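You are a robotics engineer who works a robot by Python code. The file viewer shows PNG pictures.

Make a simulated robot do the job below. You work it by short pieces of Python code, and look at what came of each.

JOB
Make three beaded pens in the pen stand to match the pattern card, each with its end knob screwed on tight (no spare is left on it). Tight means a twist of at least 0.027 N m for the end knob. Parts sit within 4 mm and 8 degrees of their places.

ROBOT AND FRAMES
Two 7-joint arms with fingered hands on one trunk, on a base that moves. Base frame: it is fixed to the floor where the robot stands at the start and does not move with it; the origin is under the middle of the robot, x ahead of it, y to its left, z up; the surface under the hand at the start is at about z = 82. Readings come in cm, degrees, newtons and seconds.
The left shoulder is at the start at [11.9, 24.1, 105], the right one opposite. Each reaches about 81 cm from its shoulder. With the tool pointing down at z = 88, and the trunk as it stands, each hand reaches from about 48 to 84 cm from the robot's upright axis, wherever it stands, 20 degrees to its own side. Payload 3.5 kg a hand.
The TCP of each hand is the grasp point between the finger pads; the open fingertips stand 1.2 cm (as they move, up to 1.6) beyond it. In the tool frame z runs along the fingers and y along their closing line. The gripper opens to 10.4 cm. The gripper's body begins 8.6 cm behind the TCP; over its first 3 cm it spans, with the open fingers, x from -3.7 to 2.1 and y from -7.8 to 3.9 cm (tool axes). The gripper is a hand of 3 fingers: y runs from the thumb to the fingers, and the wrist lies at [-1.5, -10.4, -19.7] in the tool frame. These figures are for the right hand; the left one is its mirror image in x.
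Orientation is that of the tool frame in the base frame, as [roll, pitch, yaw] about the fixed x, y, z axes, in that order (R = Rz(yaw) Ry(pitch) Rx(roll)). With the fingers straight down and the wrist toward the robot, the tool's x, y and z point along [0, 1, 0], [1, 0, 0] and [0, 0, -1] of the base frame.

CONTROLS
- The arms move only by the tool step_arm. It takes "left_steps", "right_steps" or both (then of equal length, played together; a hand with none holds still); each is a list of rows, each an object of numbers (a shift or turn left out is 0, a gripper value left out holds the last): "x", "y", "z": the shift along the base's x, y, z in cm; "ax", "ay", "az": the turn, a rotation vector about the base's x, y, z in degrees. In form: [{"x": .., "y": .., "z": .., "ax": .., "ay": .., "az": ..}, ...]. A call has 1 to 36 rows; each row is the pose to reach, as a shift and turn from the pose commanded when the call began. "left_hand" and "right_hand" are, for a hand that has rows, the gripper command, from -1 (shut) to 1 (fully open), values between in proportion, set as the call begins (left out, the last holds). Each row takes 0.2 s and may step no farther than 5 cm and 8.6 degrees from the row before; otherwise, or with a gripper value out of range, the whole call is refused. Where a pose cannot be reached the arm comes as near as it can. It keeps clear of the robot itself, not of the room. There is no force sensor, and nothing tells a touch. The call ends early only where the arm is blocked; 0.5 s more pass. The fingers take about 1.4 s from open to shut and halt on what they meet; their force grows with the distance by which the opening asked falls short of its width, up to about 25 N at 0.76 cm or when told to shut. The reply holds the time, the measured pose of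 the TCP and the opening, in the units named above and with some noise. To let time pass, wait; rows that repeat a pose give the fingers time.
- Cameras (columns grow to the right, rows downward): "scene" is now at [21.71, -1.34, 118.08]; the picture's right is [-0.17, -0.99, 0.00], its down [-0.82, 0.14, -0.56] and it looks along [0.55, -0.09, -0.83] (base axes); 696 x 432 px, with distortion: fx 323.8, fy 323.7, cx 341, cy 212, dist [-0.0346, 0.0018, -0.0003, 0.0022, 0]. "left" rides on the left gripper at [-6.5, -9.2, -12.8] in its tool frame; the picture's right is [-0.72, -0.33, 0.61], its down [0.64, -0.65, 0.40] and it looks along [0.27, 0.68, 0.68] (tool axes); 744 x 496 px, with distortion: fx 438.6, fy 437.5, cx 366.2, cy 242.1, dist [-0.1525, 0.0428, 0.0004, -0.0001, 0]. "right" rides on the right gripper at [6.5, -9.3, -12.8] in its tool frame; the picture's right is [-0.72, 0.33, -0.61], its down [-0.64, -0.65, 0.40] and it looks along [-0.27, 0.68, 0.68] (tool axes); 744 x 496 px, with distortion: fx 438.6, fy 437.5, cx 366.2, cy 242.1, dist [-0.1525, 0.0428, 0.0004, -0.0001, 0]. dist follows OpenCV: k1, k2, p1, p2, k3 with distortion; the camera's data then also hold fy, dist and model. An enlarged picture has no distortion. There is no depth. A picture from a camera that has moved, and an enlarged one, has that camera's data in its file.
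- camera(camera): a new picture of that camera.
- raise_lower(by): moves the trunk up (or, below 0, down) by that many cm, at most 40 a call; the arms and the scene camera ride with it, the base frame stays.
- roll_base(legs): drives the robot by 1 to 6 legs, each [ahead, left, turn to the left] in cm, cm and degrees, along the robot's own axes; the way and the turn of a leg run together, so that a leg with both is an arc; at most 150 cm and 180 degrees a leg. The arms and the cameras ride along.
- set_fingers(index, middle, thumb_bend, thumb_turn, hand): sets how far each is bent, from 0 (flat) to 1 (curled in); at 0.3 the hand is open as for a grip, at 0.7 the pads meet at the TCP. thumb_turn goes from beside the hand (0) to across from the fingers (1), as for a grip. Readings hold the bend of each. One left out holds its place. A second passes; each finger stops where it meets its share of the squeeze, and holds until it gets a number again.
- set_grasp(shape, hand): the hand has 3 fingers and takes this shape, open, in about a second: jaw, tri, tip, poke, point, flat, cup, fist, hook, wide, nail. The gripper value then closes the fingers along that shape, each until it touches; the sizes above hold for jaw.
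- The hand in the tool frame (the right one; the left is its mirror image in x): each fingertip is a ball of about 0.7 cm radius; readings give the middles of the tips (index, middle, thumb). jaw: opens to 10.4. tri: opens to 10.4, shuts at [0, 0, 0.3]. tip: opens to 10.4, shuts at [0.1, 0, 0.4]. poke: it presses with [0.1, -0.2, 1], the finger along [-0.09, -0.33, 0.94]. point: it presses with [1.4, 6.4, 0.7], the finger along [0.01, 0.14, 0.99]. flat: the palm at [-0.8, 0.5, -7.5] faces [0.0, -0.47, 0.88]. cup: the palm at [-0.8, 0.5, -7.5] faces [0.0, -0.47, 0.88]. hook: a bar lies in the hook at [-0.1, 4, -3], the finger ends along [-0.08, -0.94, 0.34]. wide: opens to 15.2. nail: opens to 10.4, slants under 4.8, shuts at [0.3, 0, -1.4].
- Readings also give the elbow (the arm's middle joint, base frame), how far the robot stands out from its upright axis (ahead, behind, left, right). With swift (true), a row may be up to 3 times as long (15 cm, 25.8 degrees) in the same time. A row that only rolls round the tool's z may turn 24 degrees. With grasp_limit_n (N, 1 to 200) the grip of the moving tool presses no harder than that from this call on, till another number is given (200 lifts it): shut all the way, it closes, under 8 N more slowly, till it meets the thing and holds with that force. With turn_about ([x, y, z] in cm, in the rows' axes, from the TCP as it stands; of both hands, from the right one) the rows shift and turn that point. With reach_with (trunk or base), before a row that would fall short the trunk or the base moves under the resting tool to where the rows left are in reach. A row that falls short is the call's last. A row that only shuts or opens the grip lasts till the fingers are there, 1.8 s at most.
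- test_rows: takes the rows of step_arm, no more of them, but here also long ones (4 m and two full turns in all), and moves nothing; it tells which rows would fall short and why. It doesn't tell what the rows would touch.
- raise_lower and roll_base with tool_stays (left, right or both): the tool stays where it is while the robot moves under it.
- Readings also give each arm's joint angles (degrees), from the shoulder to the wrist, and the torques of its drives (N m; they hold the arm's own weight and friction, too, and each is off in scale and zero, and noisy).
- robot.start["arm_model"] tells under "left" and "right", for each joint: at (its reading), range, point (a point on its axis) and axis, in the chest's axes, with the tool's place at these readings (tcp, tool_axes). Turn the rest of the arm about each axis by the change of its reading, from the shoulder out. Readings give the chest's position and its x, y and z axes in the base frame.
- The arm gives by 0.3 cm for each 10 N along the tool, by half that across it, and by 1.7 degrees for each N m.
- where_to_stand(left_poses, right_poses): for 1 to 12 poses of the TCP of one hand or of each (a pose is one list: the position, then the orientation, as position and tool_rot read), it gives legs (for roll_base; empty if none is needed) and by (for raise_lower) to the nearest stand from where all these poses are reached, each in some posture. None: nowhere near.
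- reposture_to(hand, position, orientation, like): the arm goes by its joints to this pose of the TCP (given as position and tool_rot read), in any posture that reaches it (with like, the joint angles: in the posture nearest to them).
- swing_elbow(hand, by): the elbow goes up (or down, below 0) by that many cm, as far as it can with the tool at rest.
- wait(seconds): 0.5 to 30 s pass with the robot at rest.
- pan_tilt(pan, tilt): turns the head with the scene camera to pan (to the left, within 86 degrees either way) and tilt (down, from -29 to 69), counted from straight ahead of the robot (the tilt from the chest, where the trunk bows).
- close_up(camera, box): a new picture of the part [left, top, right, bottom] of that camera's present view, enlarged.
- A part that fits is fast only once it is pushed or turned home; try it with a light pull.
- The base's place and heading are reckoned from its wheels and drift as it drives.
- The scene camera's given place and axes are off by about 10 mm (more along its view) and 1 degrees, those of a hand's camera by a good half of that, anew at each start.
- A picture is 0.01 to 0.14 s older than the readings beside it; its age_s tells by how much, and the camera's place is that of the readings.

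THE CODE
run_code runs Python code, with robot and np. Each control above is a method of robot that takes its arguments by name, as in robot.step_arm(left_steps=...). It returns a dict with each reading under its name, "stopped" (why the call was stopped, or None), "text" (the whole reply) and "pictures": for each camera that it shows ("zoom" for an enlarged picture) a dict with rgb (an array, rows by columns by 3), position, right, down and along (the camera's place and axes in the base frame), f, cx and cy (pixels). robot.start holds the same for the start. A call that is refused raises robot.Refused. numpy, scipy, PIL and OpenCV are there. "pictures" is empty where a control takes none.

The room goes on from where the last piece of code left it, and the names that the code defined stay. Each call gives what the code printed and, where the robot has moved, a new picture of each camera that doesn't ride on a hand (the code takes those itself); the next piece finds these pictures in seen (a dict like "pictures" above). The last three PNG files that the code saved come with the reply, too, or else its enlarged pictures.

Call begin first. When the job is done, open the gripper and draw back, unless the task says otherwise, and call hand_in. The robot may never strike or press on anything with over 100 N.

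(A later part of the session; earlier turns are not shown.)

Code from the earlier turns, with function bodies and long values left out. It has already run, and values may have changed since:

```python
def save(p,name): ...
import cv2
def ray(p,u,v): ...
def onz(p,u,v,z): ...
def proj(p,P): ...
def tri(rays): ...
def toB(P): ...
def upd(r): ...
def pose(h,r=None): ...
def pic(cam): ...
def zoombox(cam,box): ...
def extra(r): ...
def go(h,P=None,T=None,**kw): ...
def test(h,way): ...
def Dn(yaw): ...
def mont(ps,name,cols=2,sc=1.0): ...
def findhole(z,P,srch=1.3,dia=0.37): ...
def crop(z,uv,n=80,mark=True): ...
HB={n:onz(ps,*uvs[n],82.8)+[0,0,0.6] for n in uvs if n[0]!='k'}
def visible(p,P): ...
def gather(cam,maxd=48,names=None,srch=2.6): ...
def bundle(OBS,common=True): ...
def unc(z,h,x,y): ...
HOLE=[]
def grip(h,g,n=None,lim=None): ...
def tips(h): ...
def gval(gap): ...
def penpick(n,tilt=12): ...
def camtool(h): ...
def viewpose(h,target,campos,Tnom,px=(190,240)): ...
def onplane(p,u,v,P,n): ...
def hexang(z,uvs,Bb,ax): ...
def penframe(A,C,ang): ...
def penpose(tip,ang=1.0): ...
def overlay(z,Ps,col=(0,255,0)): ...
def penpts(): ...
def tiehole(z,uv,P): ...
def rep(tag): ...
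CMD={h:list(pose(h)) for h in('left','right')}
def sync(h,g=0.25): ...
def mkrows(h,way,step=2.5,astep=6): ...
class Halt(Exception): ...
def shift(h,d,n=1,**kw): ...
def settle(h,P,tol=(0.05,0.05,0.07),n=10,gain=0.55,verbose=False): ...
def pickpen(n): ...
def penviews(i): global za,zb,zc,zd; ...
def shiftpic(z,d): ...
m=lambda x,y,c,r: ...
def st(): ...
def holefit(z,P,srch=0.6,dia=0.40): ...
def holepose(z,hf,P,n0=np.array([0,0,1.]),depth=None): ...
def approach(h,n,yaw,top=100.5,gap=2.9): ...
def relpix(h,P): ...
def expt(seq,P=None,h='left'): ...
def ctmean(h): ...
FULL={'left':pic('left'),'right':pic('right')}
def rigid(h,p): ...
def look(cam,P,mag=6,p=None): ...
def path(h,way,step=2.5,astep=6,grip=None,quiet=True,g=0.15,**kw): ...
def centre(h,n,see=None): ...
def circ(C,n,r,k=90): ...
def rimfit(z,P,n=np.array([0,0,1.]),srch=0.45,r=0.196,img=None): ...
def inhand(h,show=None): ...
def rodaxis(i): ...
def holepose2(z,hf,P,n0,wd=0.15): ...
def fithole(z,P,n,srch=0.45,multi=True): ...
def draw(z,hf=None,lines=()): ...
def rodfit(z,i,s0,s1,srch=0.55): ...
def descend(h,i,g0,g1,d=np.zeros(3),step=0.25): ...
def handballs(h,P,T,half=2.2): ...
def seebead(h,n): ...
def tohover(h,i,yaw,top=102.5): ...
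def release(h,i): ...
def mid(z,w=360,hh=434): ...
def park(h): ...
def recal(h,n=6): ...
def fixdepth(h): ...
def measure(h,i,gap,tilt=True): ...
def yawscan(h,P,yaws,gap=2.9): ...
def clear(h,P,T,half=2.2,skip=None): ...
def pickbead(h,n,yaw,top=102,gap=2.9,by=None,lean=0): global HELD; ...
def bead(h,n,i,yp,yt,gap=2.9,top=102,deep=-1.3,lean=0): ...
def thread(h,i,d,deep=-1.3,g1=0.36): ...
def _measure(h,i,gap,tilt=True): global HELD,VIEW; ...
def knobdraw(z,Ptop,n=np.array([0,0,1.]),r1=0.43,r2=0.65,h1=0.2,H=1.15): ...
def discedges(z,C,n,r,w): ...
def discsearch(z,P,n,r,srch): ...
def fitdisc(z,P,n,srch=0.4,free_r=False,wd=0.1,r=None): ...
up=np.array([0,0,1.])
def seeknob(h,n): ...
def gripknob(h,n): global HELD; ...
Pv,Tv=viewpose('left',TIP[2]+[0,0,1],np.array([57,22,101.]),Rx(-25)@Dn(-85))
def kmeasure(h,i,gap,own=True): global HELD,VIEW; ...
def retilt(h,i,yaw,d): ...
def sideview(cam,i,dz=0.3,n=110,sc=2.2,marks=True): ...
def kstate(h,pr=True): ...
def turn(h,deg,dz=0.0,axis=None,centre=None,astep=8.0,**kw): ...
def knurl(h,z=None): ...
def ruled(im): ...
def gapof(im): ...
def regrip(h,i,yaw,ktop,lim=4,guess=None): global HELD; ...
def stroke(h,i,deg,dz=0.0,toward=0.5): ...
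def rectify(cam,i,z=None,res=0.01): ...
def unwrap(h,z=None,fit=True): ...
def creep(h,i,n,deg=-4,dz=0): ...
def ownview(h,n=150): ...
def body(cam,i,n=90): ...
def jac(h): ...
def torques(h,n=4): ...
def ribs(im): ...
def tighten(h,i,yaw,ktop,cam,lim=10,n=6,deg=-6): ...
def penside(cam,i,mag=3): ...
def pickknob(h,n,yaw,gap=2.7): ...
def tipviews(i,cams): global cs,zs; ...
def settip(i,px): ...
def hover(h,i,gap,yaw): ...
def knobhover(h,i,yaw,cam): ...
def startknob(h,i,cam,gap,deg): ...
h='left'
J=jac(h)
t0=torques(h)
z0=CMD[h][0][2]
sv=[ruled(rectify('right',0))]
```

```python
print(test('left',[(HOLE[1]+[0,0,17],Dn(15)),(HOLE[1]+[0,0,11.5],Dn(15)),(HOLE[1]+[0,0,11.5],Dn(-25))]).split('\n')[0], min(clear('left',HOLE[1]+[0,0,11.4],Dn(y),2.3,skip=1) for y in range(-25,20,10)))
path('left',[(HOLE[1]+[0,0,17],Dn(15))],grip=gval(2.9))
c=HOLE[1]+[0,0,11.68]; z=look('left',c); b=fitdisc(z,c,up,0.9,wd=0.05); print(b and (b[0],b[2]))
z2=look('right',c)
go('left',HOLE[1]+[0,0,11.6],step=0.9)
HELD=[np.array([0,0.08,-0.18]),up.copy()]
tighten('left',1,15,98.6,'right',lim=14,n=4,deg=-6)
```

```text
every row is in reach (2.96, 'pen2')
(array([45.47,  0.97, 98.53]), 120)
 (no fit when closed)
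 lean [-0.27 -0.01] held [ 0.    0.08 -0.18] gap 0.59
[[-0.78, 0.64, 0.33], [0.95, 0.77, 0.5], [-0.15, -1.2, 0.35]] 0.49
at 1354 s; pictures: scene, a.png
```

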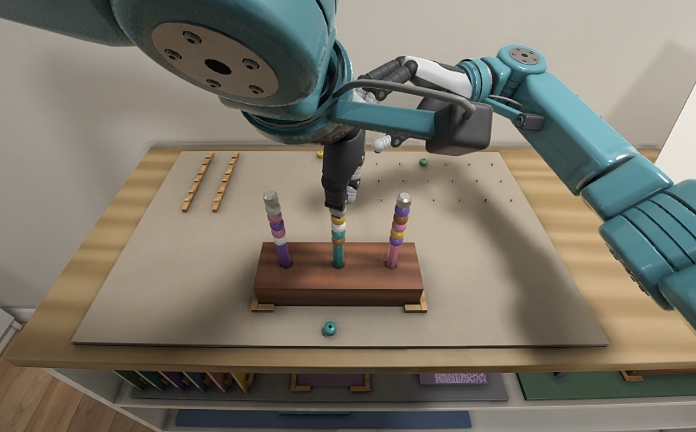

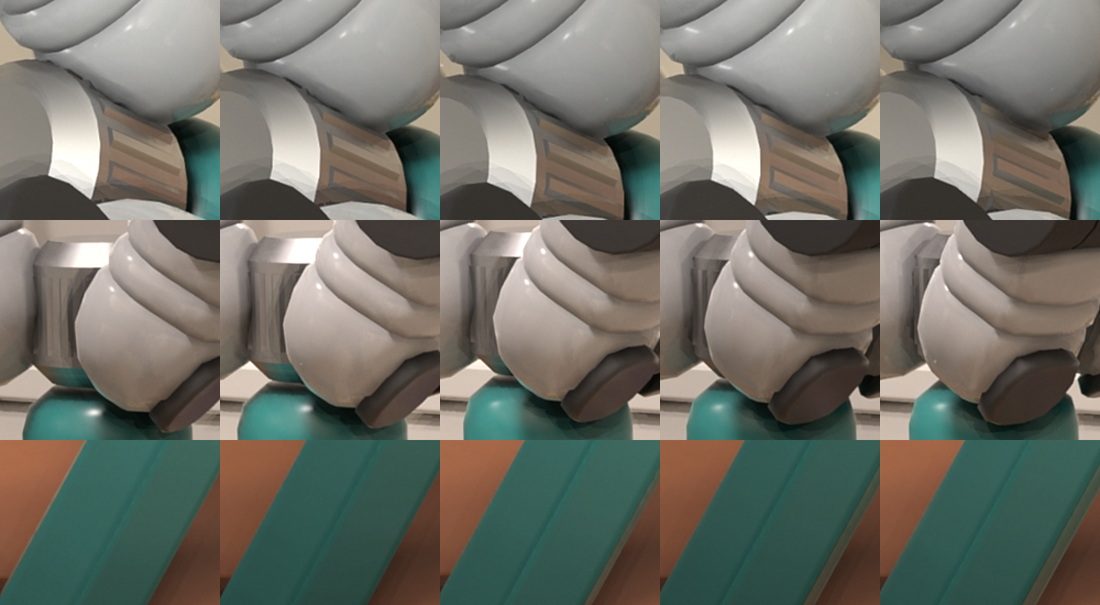

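```python
def hexstrip(cam,i):
    c=HOLE[i]+[0,0,1.2]; z=look(cam,c); n=np.cross(c-z['position'],up); n/=np.linalg.norm(n)
    ss=np.arange(0.2,-0.2,-0.005); tt=np.arange(-0.95,0.95,0.005)
    Q=c+ss[:,None,None]*up+tt[None,:,None]*n; uv=proj(z,Q.reshape(-1,3)).reshape(len(ss),len(tt),2).astype(np.float32)
    return cv2.remap(z['rgb'],uv[...,0],uv[...,1],cv2.INTER_CUBIC)
ims=[ownview('left')[50:200,100:300]]; hs=[hexstrip('right',1)]
for k in range(4):
    stroke('left',1,-4.5,toward=0.1); ims.append(ownview('left')[50:200,100:300]); hs.append(hexstrip('right',1))
mont([np.vstack(hs),np.vstack(ims[:3])[:400],np.vstack(ims[3:])],'a.png',cols=3,sc=1.2)
```

```text
at 1356 s; pictures: scene, a.png
```

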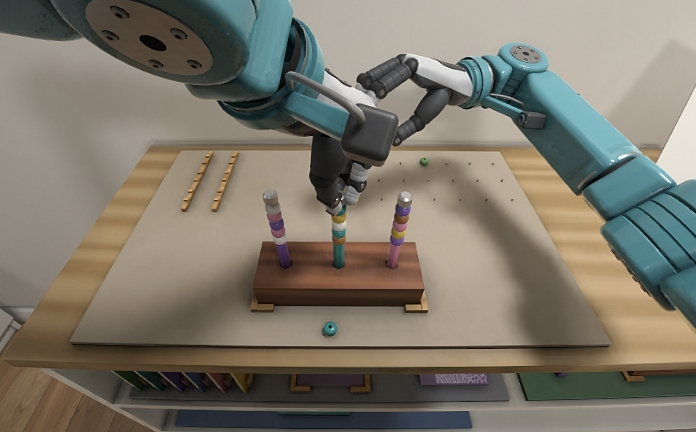

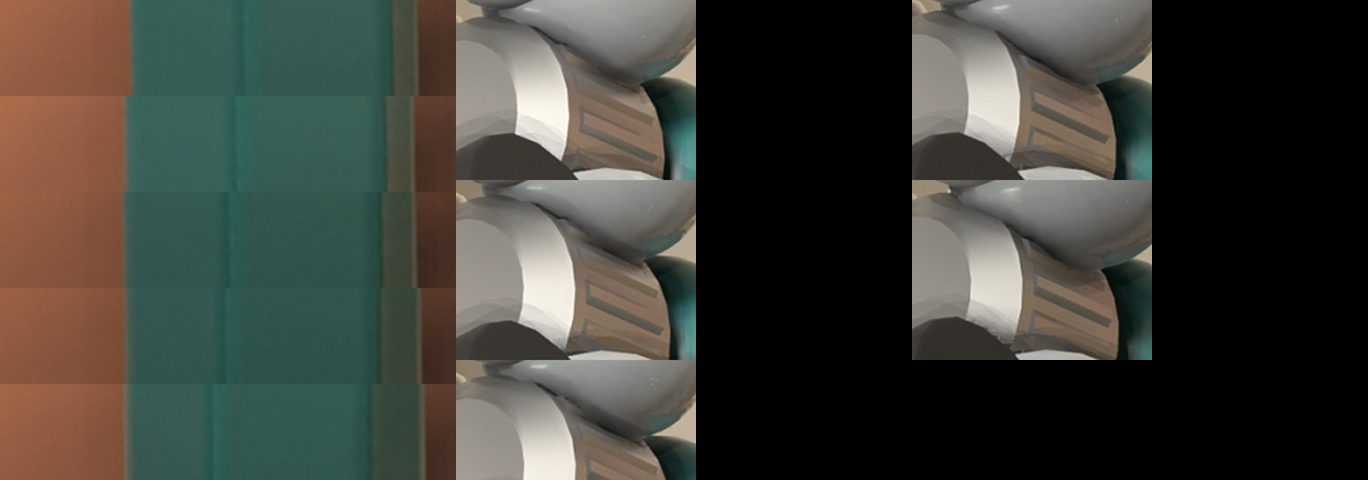

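```python
stroke('left',1,3,toward=0); shift('left',[0,0,-0.1]); grip('left',gval(2.9),lim=200); upd(robot.wait(seconds=0.5)); shift('left',[0,0,5],4)
path('left',[(HOLE[0]+[0,0,17],Dn(25))])
c=HOLE[0]+[0,0,11.65]; z=look('left',c); b=fitdisc(z,c,up,0.9,wd=0.05); C=onz(z,*b[3]['c'],98.6); print(C-HOLE[0],b[2])
go('left',[C[0],C[1],98.55],step=0.9); HELD=[np.array([0,0.08,-0.18]),up.copy()]
regrip('left',0,25,98.6,lim=14)
hs=[hexstrip('right',0)]
for k in range(5):
    stroke('left',0,-6,toward=0.25); hs.append(hexstrip('right',0))
mont([np.vstack(hs)],'a.png',cols=1,sc=1.2)
```

```text
[ 0.25  0.52 11.66] 65
 lean [0.25 0.54] held [-0.1   0.33 -0.18] gap 0.43
at 1372 s; pictures: scene, a.png
```

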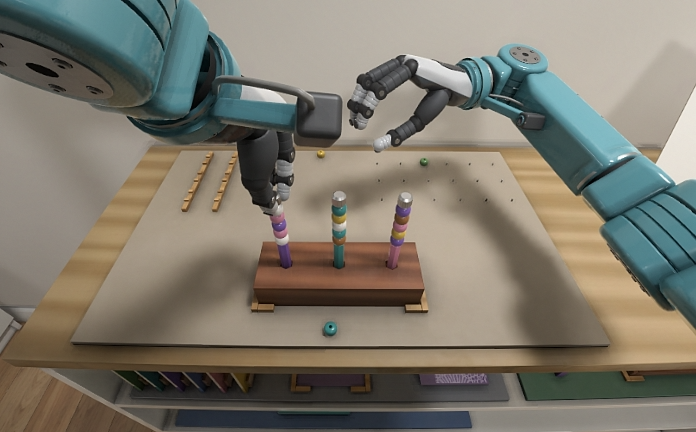

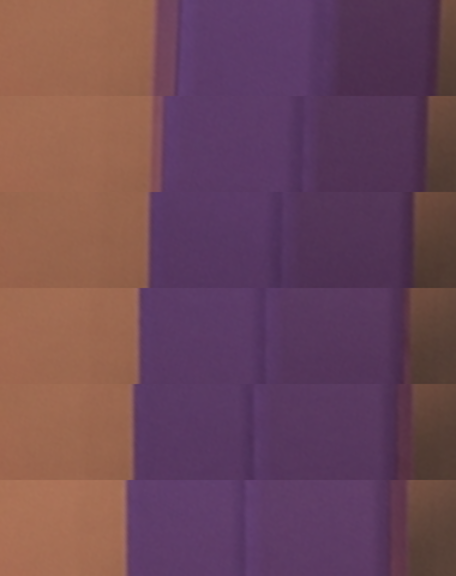

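```python
hs=[hs[-1]]
for k in range(3):
    stroke('left',0,-4,toward=0.1); hs.append(hexstrip('right',0))
mont([np.vstack(hs)],'a.png',cols=1,sc=1.2)
```

```text
at 1374 s; pictures: scene, a.png
```

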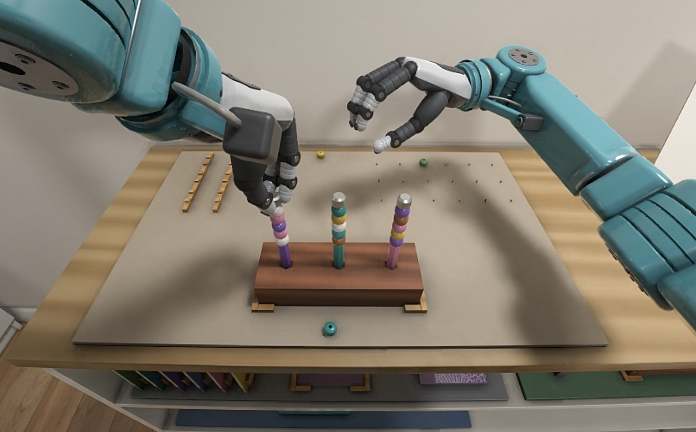

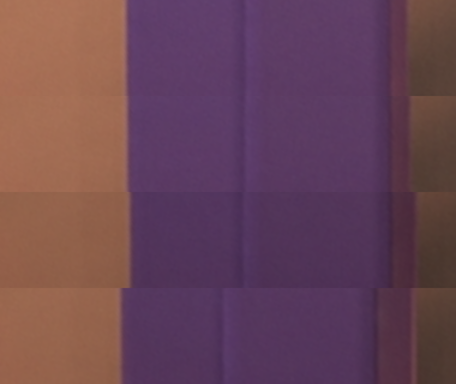

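```python
stroke('left',0,3,toward=0); shift('left',[0,0,-0.1]); grip('left',gval(2.9),lim=200); upd(robot.wait(seconds=0.5)); shift('left',[0,0,5],4)
path('right',[(CMD['right'][0]+[0,-10,6],None),([52,-16,104],Dn(30))],step=2.5,astep=7)
path('left',[([56,14,104],Dn(-60)),(Pv+[0,3,4],Tv),(Pv+[0,3,0],Tv)],step=2.5,astep=7)
path('right',[(HOLE[2]+[0,0,17],Dn(20))],grip=gval(2.9)); recal('right',2)
c=HOLE[2]+[0,0,11.68]; z=look('right',c); b=fitdisc(z,c,up,0.9,wd=0.05); C=onz(z,*b[3]['c'],98.6); print(C-HOLE[2],b[2])
assert b[2]>55 and np.linalg.norm((C-HOLE[2])[:2])<0.9
go('right',[C[0],C[1],98.55],step=0.9); HELD=[np.array([0,0.08,-0.18]),up.copy()]
regrip('right',2,20,98.6,lim=14)
hs=[hexstrip('left',2)]
for k in range(5):
    stroke('right',2,-6,toward=0.25); hs.append(hexstrip('left',2))
print(np.degrees(np.arctan2(*(rigid('left',FULL['left'])['position']-HOLE[2])[1::-1])))
mont([np.vstack(hs)],'a.png',cols=1,sc=1.2)
```

```text
right cmd offset [-0.    0.05 -0.05 -0.08  0.06  0.18] [  6.77  -9.47 -13.52] 239
[-0.66  0.09 11.69] 120
 lean [-0.6   0.05] held [ 0.08  0.48 -0.18] gap 0.46
69.67743667349332
at 1399 s; pictures: scene, a.png
```

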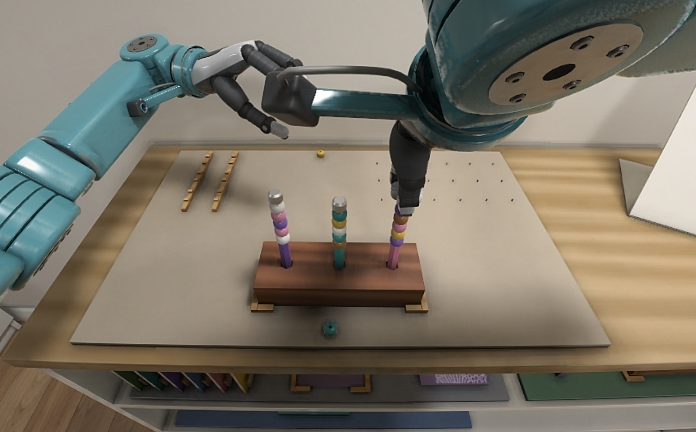

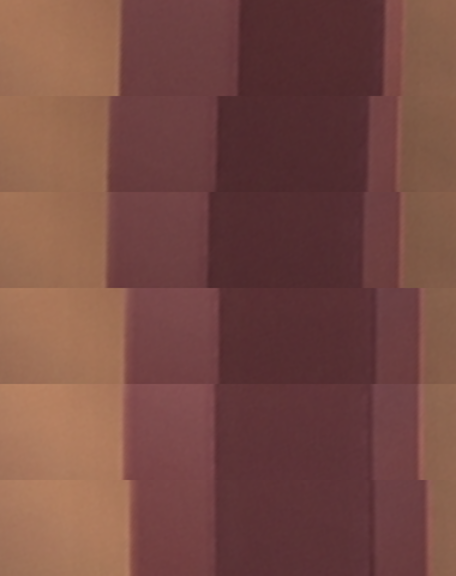

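```python
hs=[hs[-1]]
for k in range(2):
    stroke('right',2,-4,toward=0.1); hs.append(hexstrip('left',2))
stroke('right',2,3,toward=0); shift('right',[0,0,-0.12]); grip('right',gval(2.9),lim=200); upd(robot.wait(seconds=0.5)); shift('right',[0,0,5],4)
path('right',[([49,-22,106],Dn(30))]); upd(robot.wait(seconds=1))
hs.append(hexstrip('left',2))
mont([np.vstack(hs)],'a.png',cols=1,sc=1)
go('left',Pv+[0,8,0],Tv); upd(robot.wait(seconds=0.5))
mont([penside('left',i,2) for i in range(3)]+[ruled(rectify('left',i)) for i in range(3)],'b.png',cols=6)
```

```text
at 1410 s; pictures: scene, a.png, b.png
```

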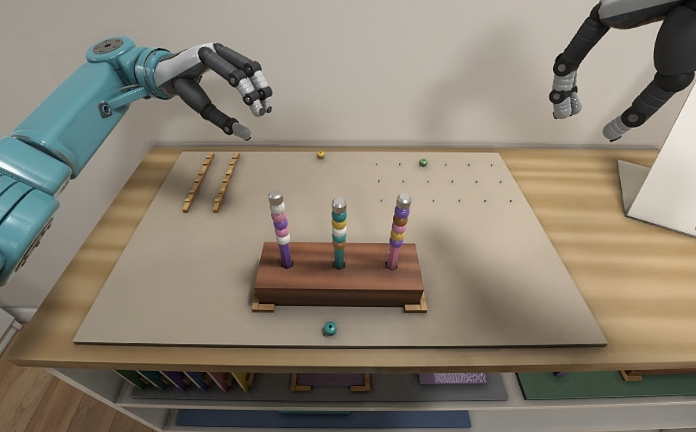

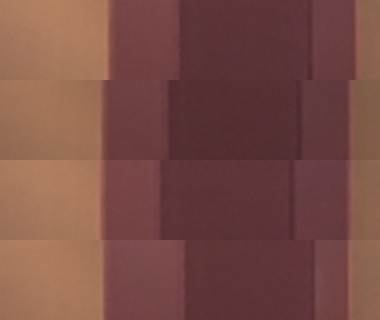

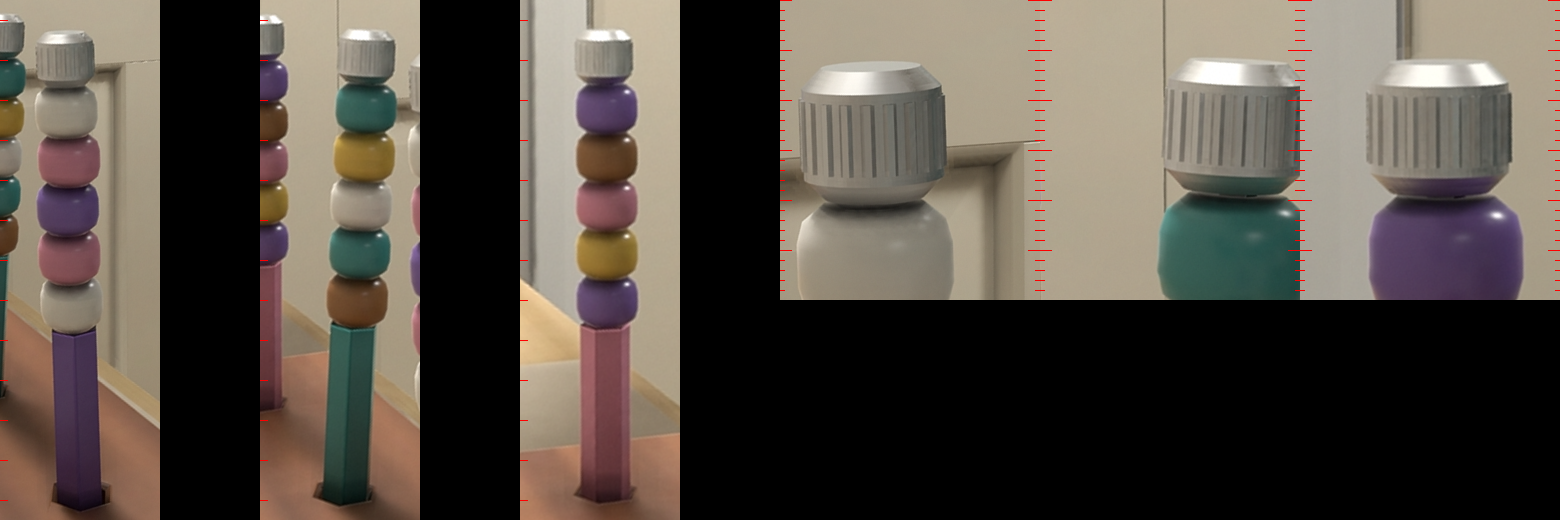

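```python
path('left',[(CMD['left'][0]+[0,6,6],None),([48,22,107],Dn(-20))],step=2.5,astep=7); upd(robot.wait(seconds=0.5))
for i in range(3):
    c=HOLE[i]+[0,0,11.68]; rs=[]
    for cam in('scene','left' if i<2 else 'right'):
        z=look(cam,c); b=fitdisc(z,c,up,0.9,wd=0.05)
        if b and b[2]>60: rs.append(ray(z,*b[3]['c']))
    if len(rs)==2:
        P,e=tri(rs); d=P-HOLE[i]; print(i,'top',P,'lean deg %.1f'%np.degrees(np.hypot(*d[:2])/13.5),np.array(e))
    else: print(i,'one view only',len(rs),rs and onz(z,*proj(z,c),98.6))
for n in('teal3','yel1','green'):
    z=look('scene',HB[n]); f=findhole(z,HB[n],srch=1.5,dia=0.41); print(n,'moved mm',None if f is None else np.round((onz(z,*f[0],84.1)-HB[n])*10,1))
go('right',[48,-26,108],Dn(15))
for h in('left','right'): grip(h,1)
upd(robot.wait(seconds=2))
save(look('scene',HOLE[1]+[0,0,5],mag=3),'a.png')
upd(robot.pan_tilt(pan=-25,tilt=35))
```

```text
0 top [46.04  7.48 98.51] lean deg 2.5 [0. 0.]
1 top [45.01  0.96 98.47] lean deg 2.5 [0. 0.]
2 top [45.5  -5.5  98.71] lean deg 0.9 [0.03 0.03]
teal3 moved mm [-0.2 -0.   0.5]
yel1 moved mm [-0.2  0.   0.1]
green moved mm [ 0.2 -0.2 -0. ]
at 1426 s; pictures: scene, a.png
```

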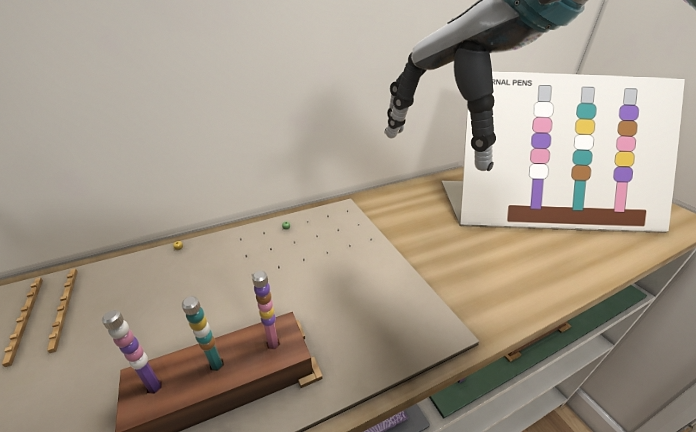

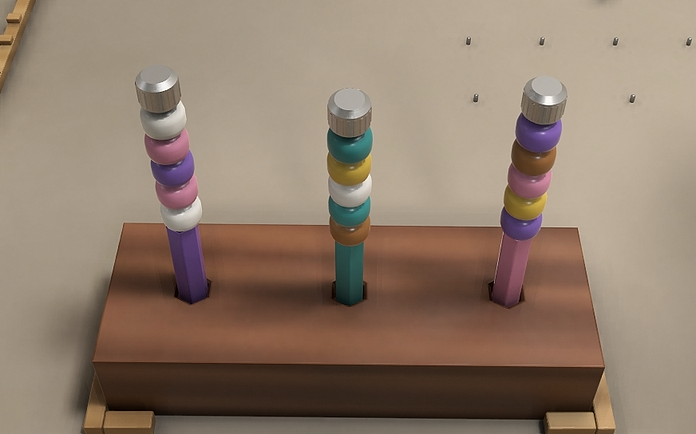

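```python
upd(robot.pan_tilt(pan=0,tilt=45))
grip('left',gval(2.9)); grip('right',gval(2.9))
path('left',[(Pv+[0,8,6],Tv),(Pv+[0,8,0],Tv)],step=2.5,astep=7); upd(robot.wait(seconds=0.5))
def az(cam,i): return np.degrees(np.arctan2(*(rigid(cam,FULL[cam])['position']-HOLE[i])[1::-1]))
hs=[hexstrip('left',i) for i in range(3)]; print([round(az('left',i),1) for i in range(3)])
r0=ruled(rectify('left',2))
path('right',[(HOLE[2]+[0,0,17],Dn(0))])
c=HOLE[2]+[0,0,11.75]; z=look('right',c); b=fitdisc(z,c,up,0.9,wd=0.05); C=onz(z,*b[3]['c'],98.68); print(C-HOLE[2],b[2])
assert b[2]>55 and np.linalg.norm((C-HOLE[2])[:2])<0.9
go('right',[C[0],C[1],98.6],step=0.9); HELD=[np.array([0,0.08,-0.18]),up.copy()]
regrip('right',2,0,98.66,lim=3); hs.append(hexstrip('left',2))
for k in range(3):
    stroke('right',2,4,dz=-0.04,toward=0.2); hs.append(hexstrip('left',2))
mont([np.vstack(hs),r0,ruled(rectify('left',2))],'a.png',cols=3,sc=1.2)
```

```text
[np.float64(62.9), np.float64(68.6), np.float64(72.4)]
[-0.09 -0.02 11.77] 115
 lean [-0.25  0.09] held [ 0.11  0.18 -0.18] gap 0.6
at 1448 s; pictures: scene, a.png
```

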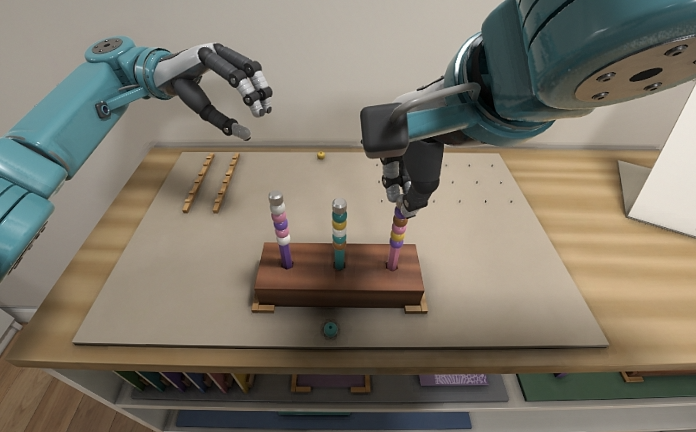

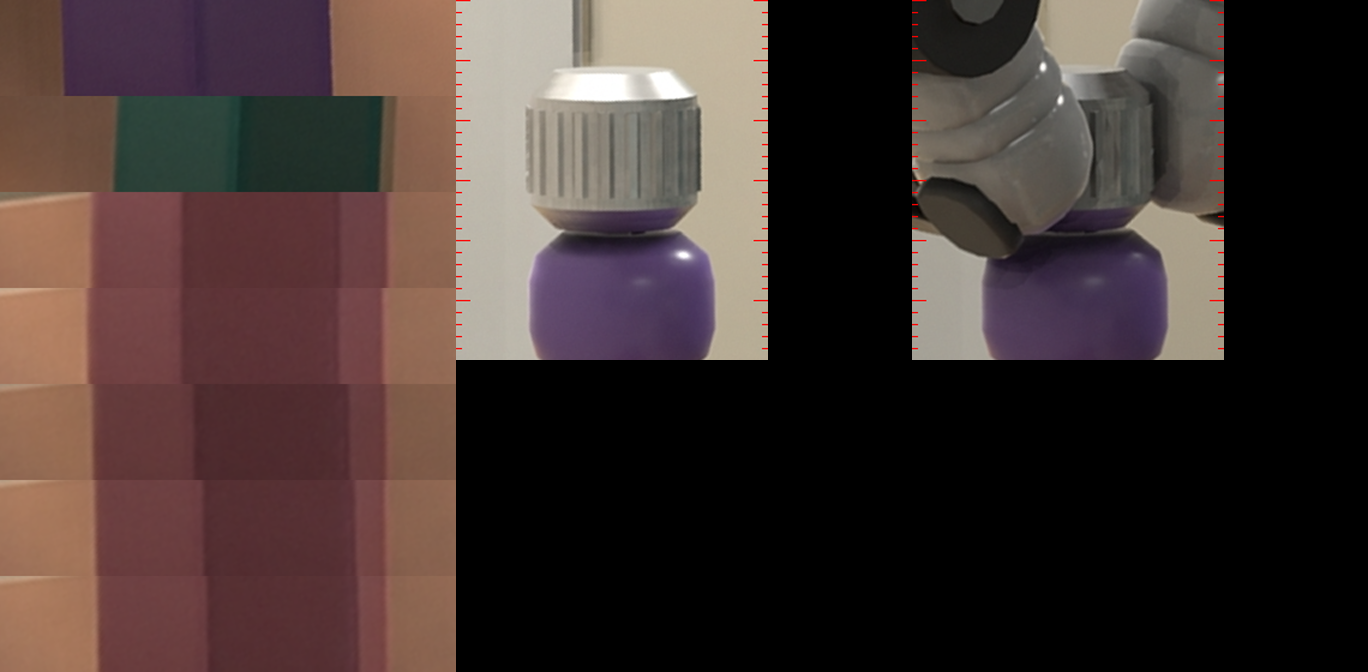

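```python
grip('right',gval(2.9),lim=200); upd(robot.wait(seconds=0.5)); shift('right',[0,0,5],4); path('right',[([48,-26,108],Dn(15))])
print(CMD)
import inspect
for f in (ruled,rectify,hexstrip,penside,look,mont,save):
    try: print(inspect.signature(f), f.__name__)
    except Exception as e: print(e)
```

```text
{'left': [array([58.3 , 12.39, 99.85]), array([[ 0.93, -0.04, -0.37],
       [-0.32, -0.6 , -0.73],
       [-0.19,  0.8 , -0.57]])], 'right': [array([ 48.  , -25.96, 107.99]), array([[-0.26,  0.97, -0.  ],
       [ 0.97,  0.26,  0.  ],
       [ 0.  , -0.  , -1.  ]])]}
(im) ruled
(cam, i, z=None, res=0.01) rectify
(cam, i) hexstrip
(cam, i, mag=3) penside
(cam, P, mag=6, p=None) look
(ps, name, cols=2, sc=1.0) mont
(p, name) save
at 1453 s; pictures: scene
```

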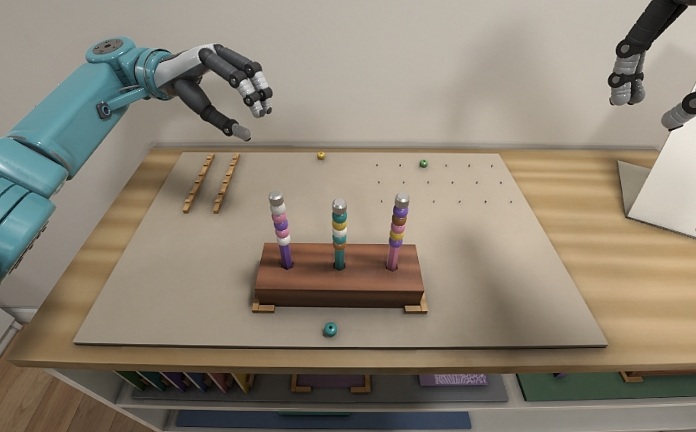

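```python
import PIL.Image as I
ims=[ruled(rectify('left',i)) for i in range(3)]
print([type(x) for x in ims], [getattr(x,'shape',None) for x in ims])
def arr(x):
    if isinstance(x,dict): return x['rgb']
    return np.array(x)
a=np.hstack([arr(x) for x in ims]); print(a.shape)
im=I.fromarray(a.astype(np.uint8)); 
if im.width>1500: im=im.resize((1500,int(im.height*1500/im.width)))
im.save('a.png')
```

```text
[<class 'numpy.ndarray'>, <class 'numpy.ndarray'>, <class 'numpy.ndarray'>] [(300, 260, 3), (300, 260, 3), (300, 260, 3)]
(300, 780, 3)
at 1453 s; pictures: a.png
```

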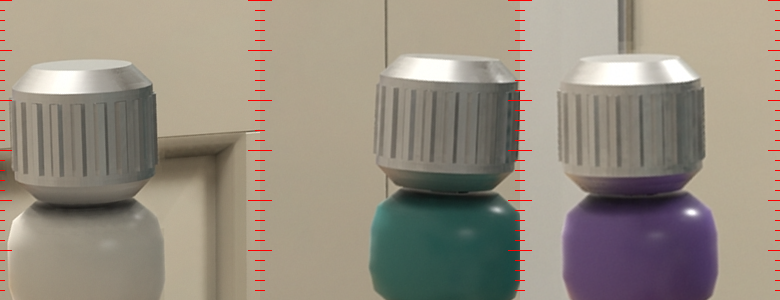

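```python
path('left',[(CMD['left'][0]+[0,6,6],None),([48,22,107],Dn(-20))],step=2.5,astep=7)
grip('left',1); grip('right',1)
upd(robot.wait(seconds=2))
save(look('scene',HOLE[1]+[0,0,5],mag=3),'a.png')
```

```text
at 1470 s; pictures: scene, a.png
```

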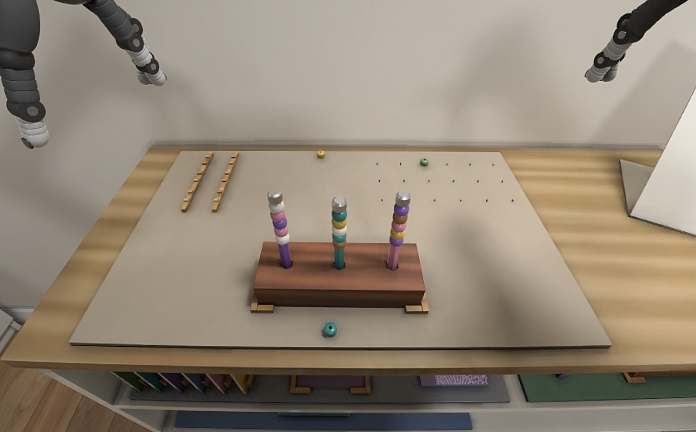

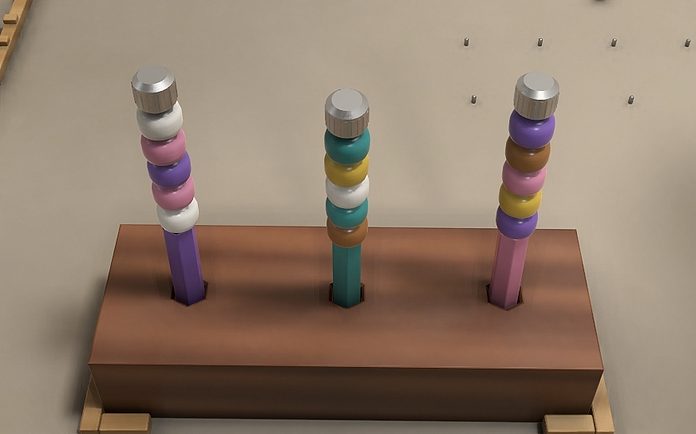

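```python
r=robot.pan_tilt(pan=-45,tilt=35)
p=robot.camera(camera='scene')['pictures']['scene']
I.fromarray(p['rgb']).save('b.png')
```

```text
at 1474 s; pictures: scene, b.png
```

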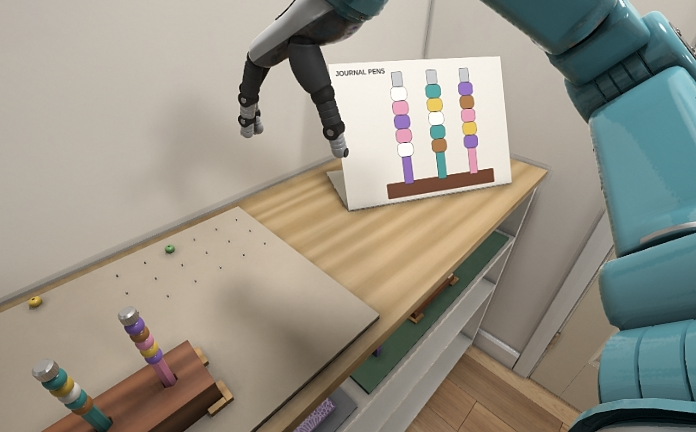

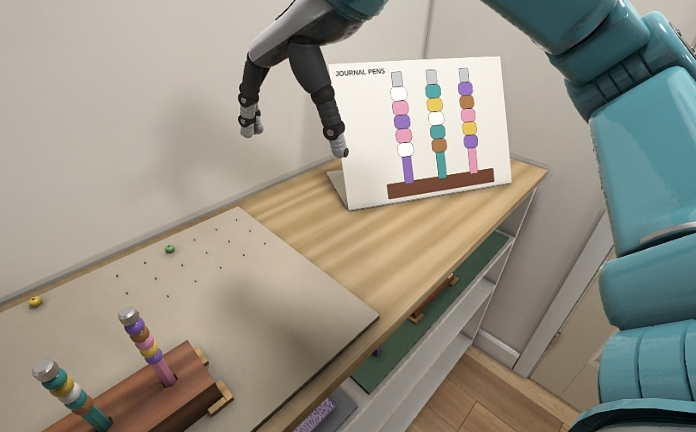

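Request:
hand_in()

```text
Handed in.
```

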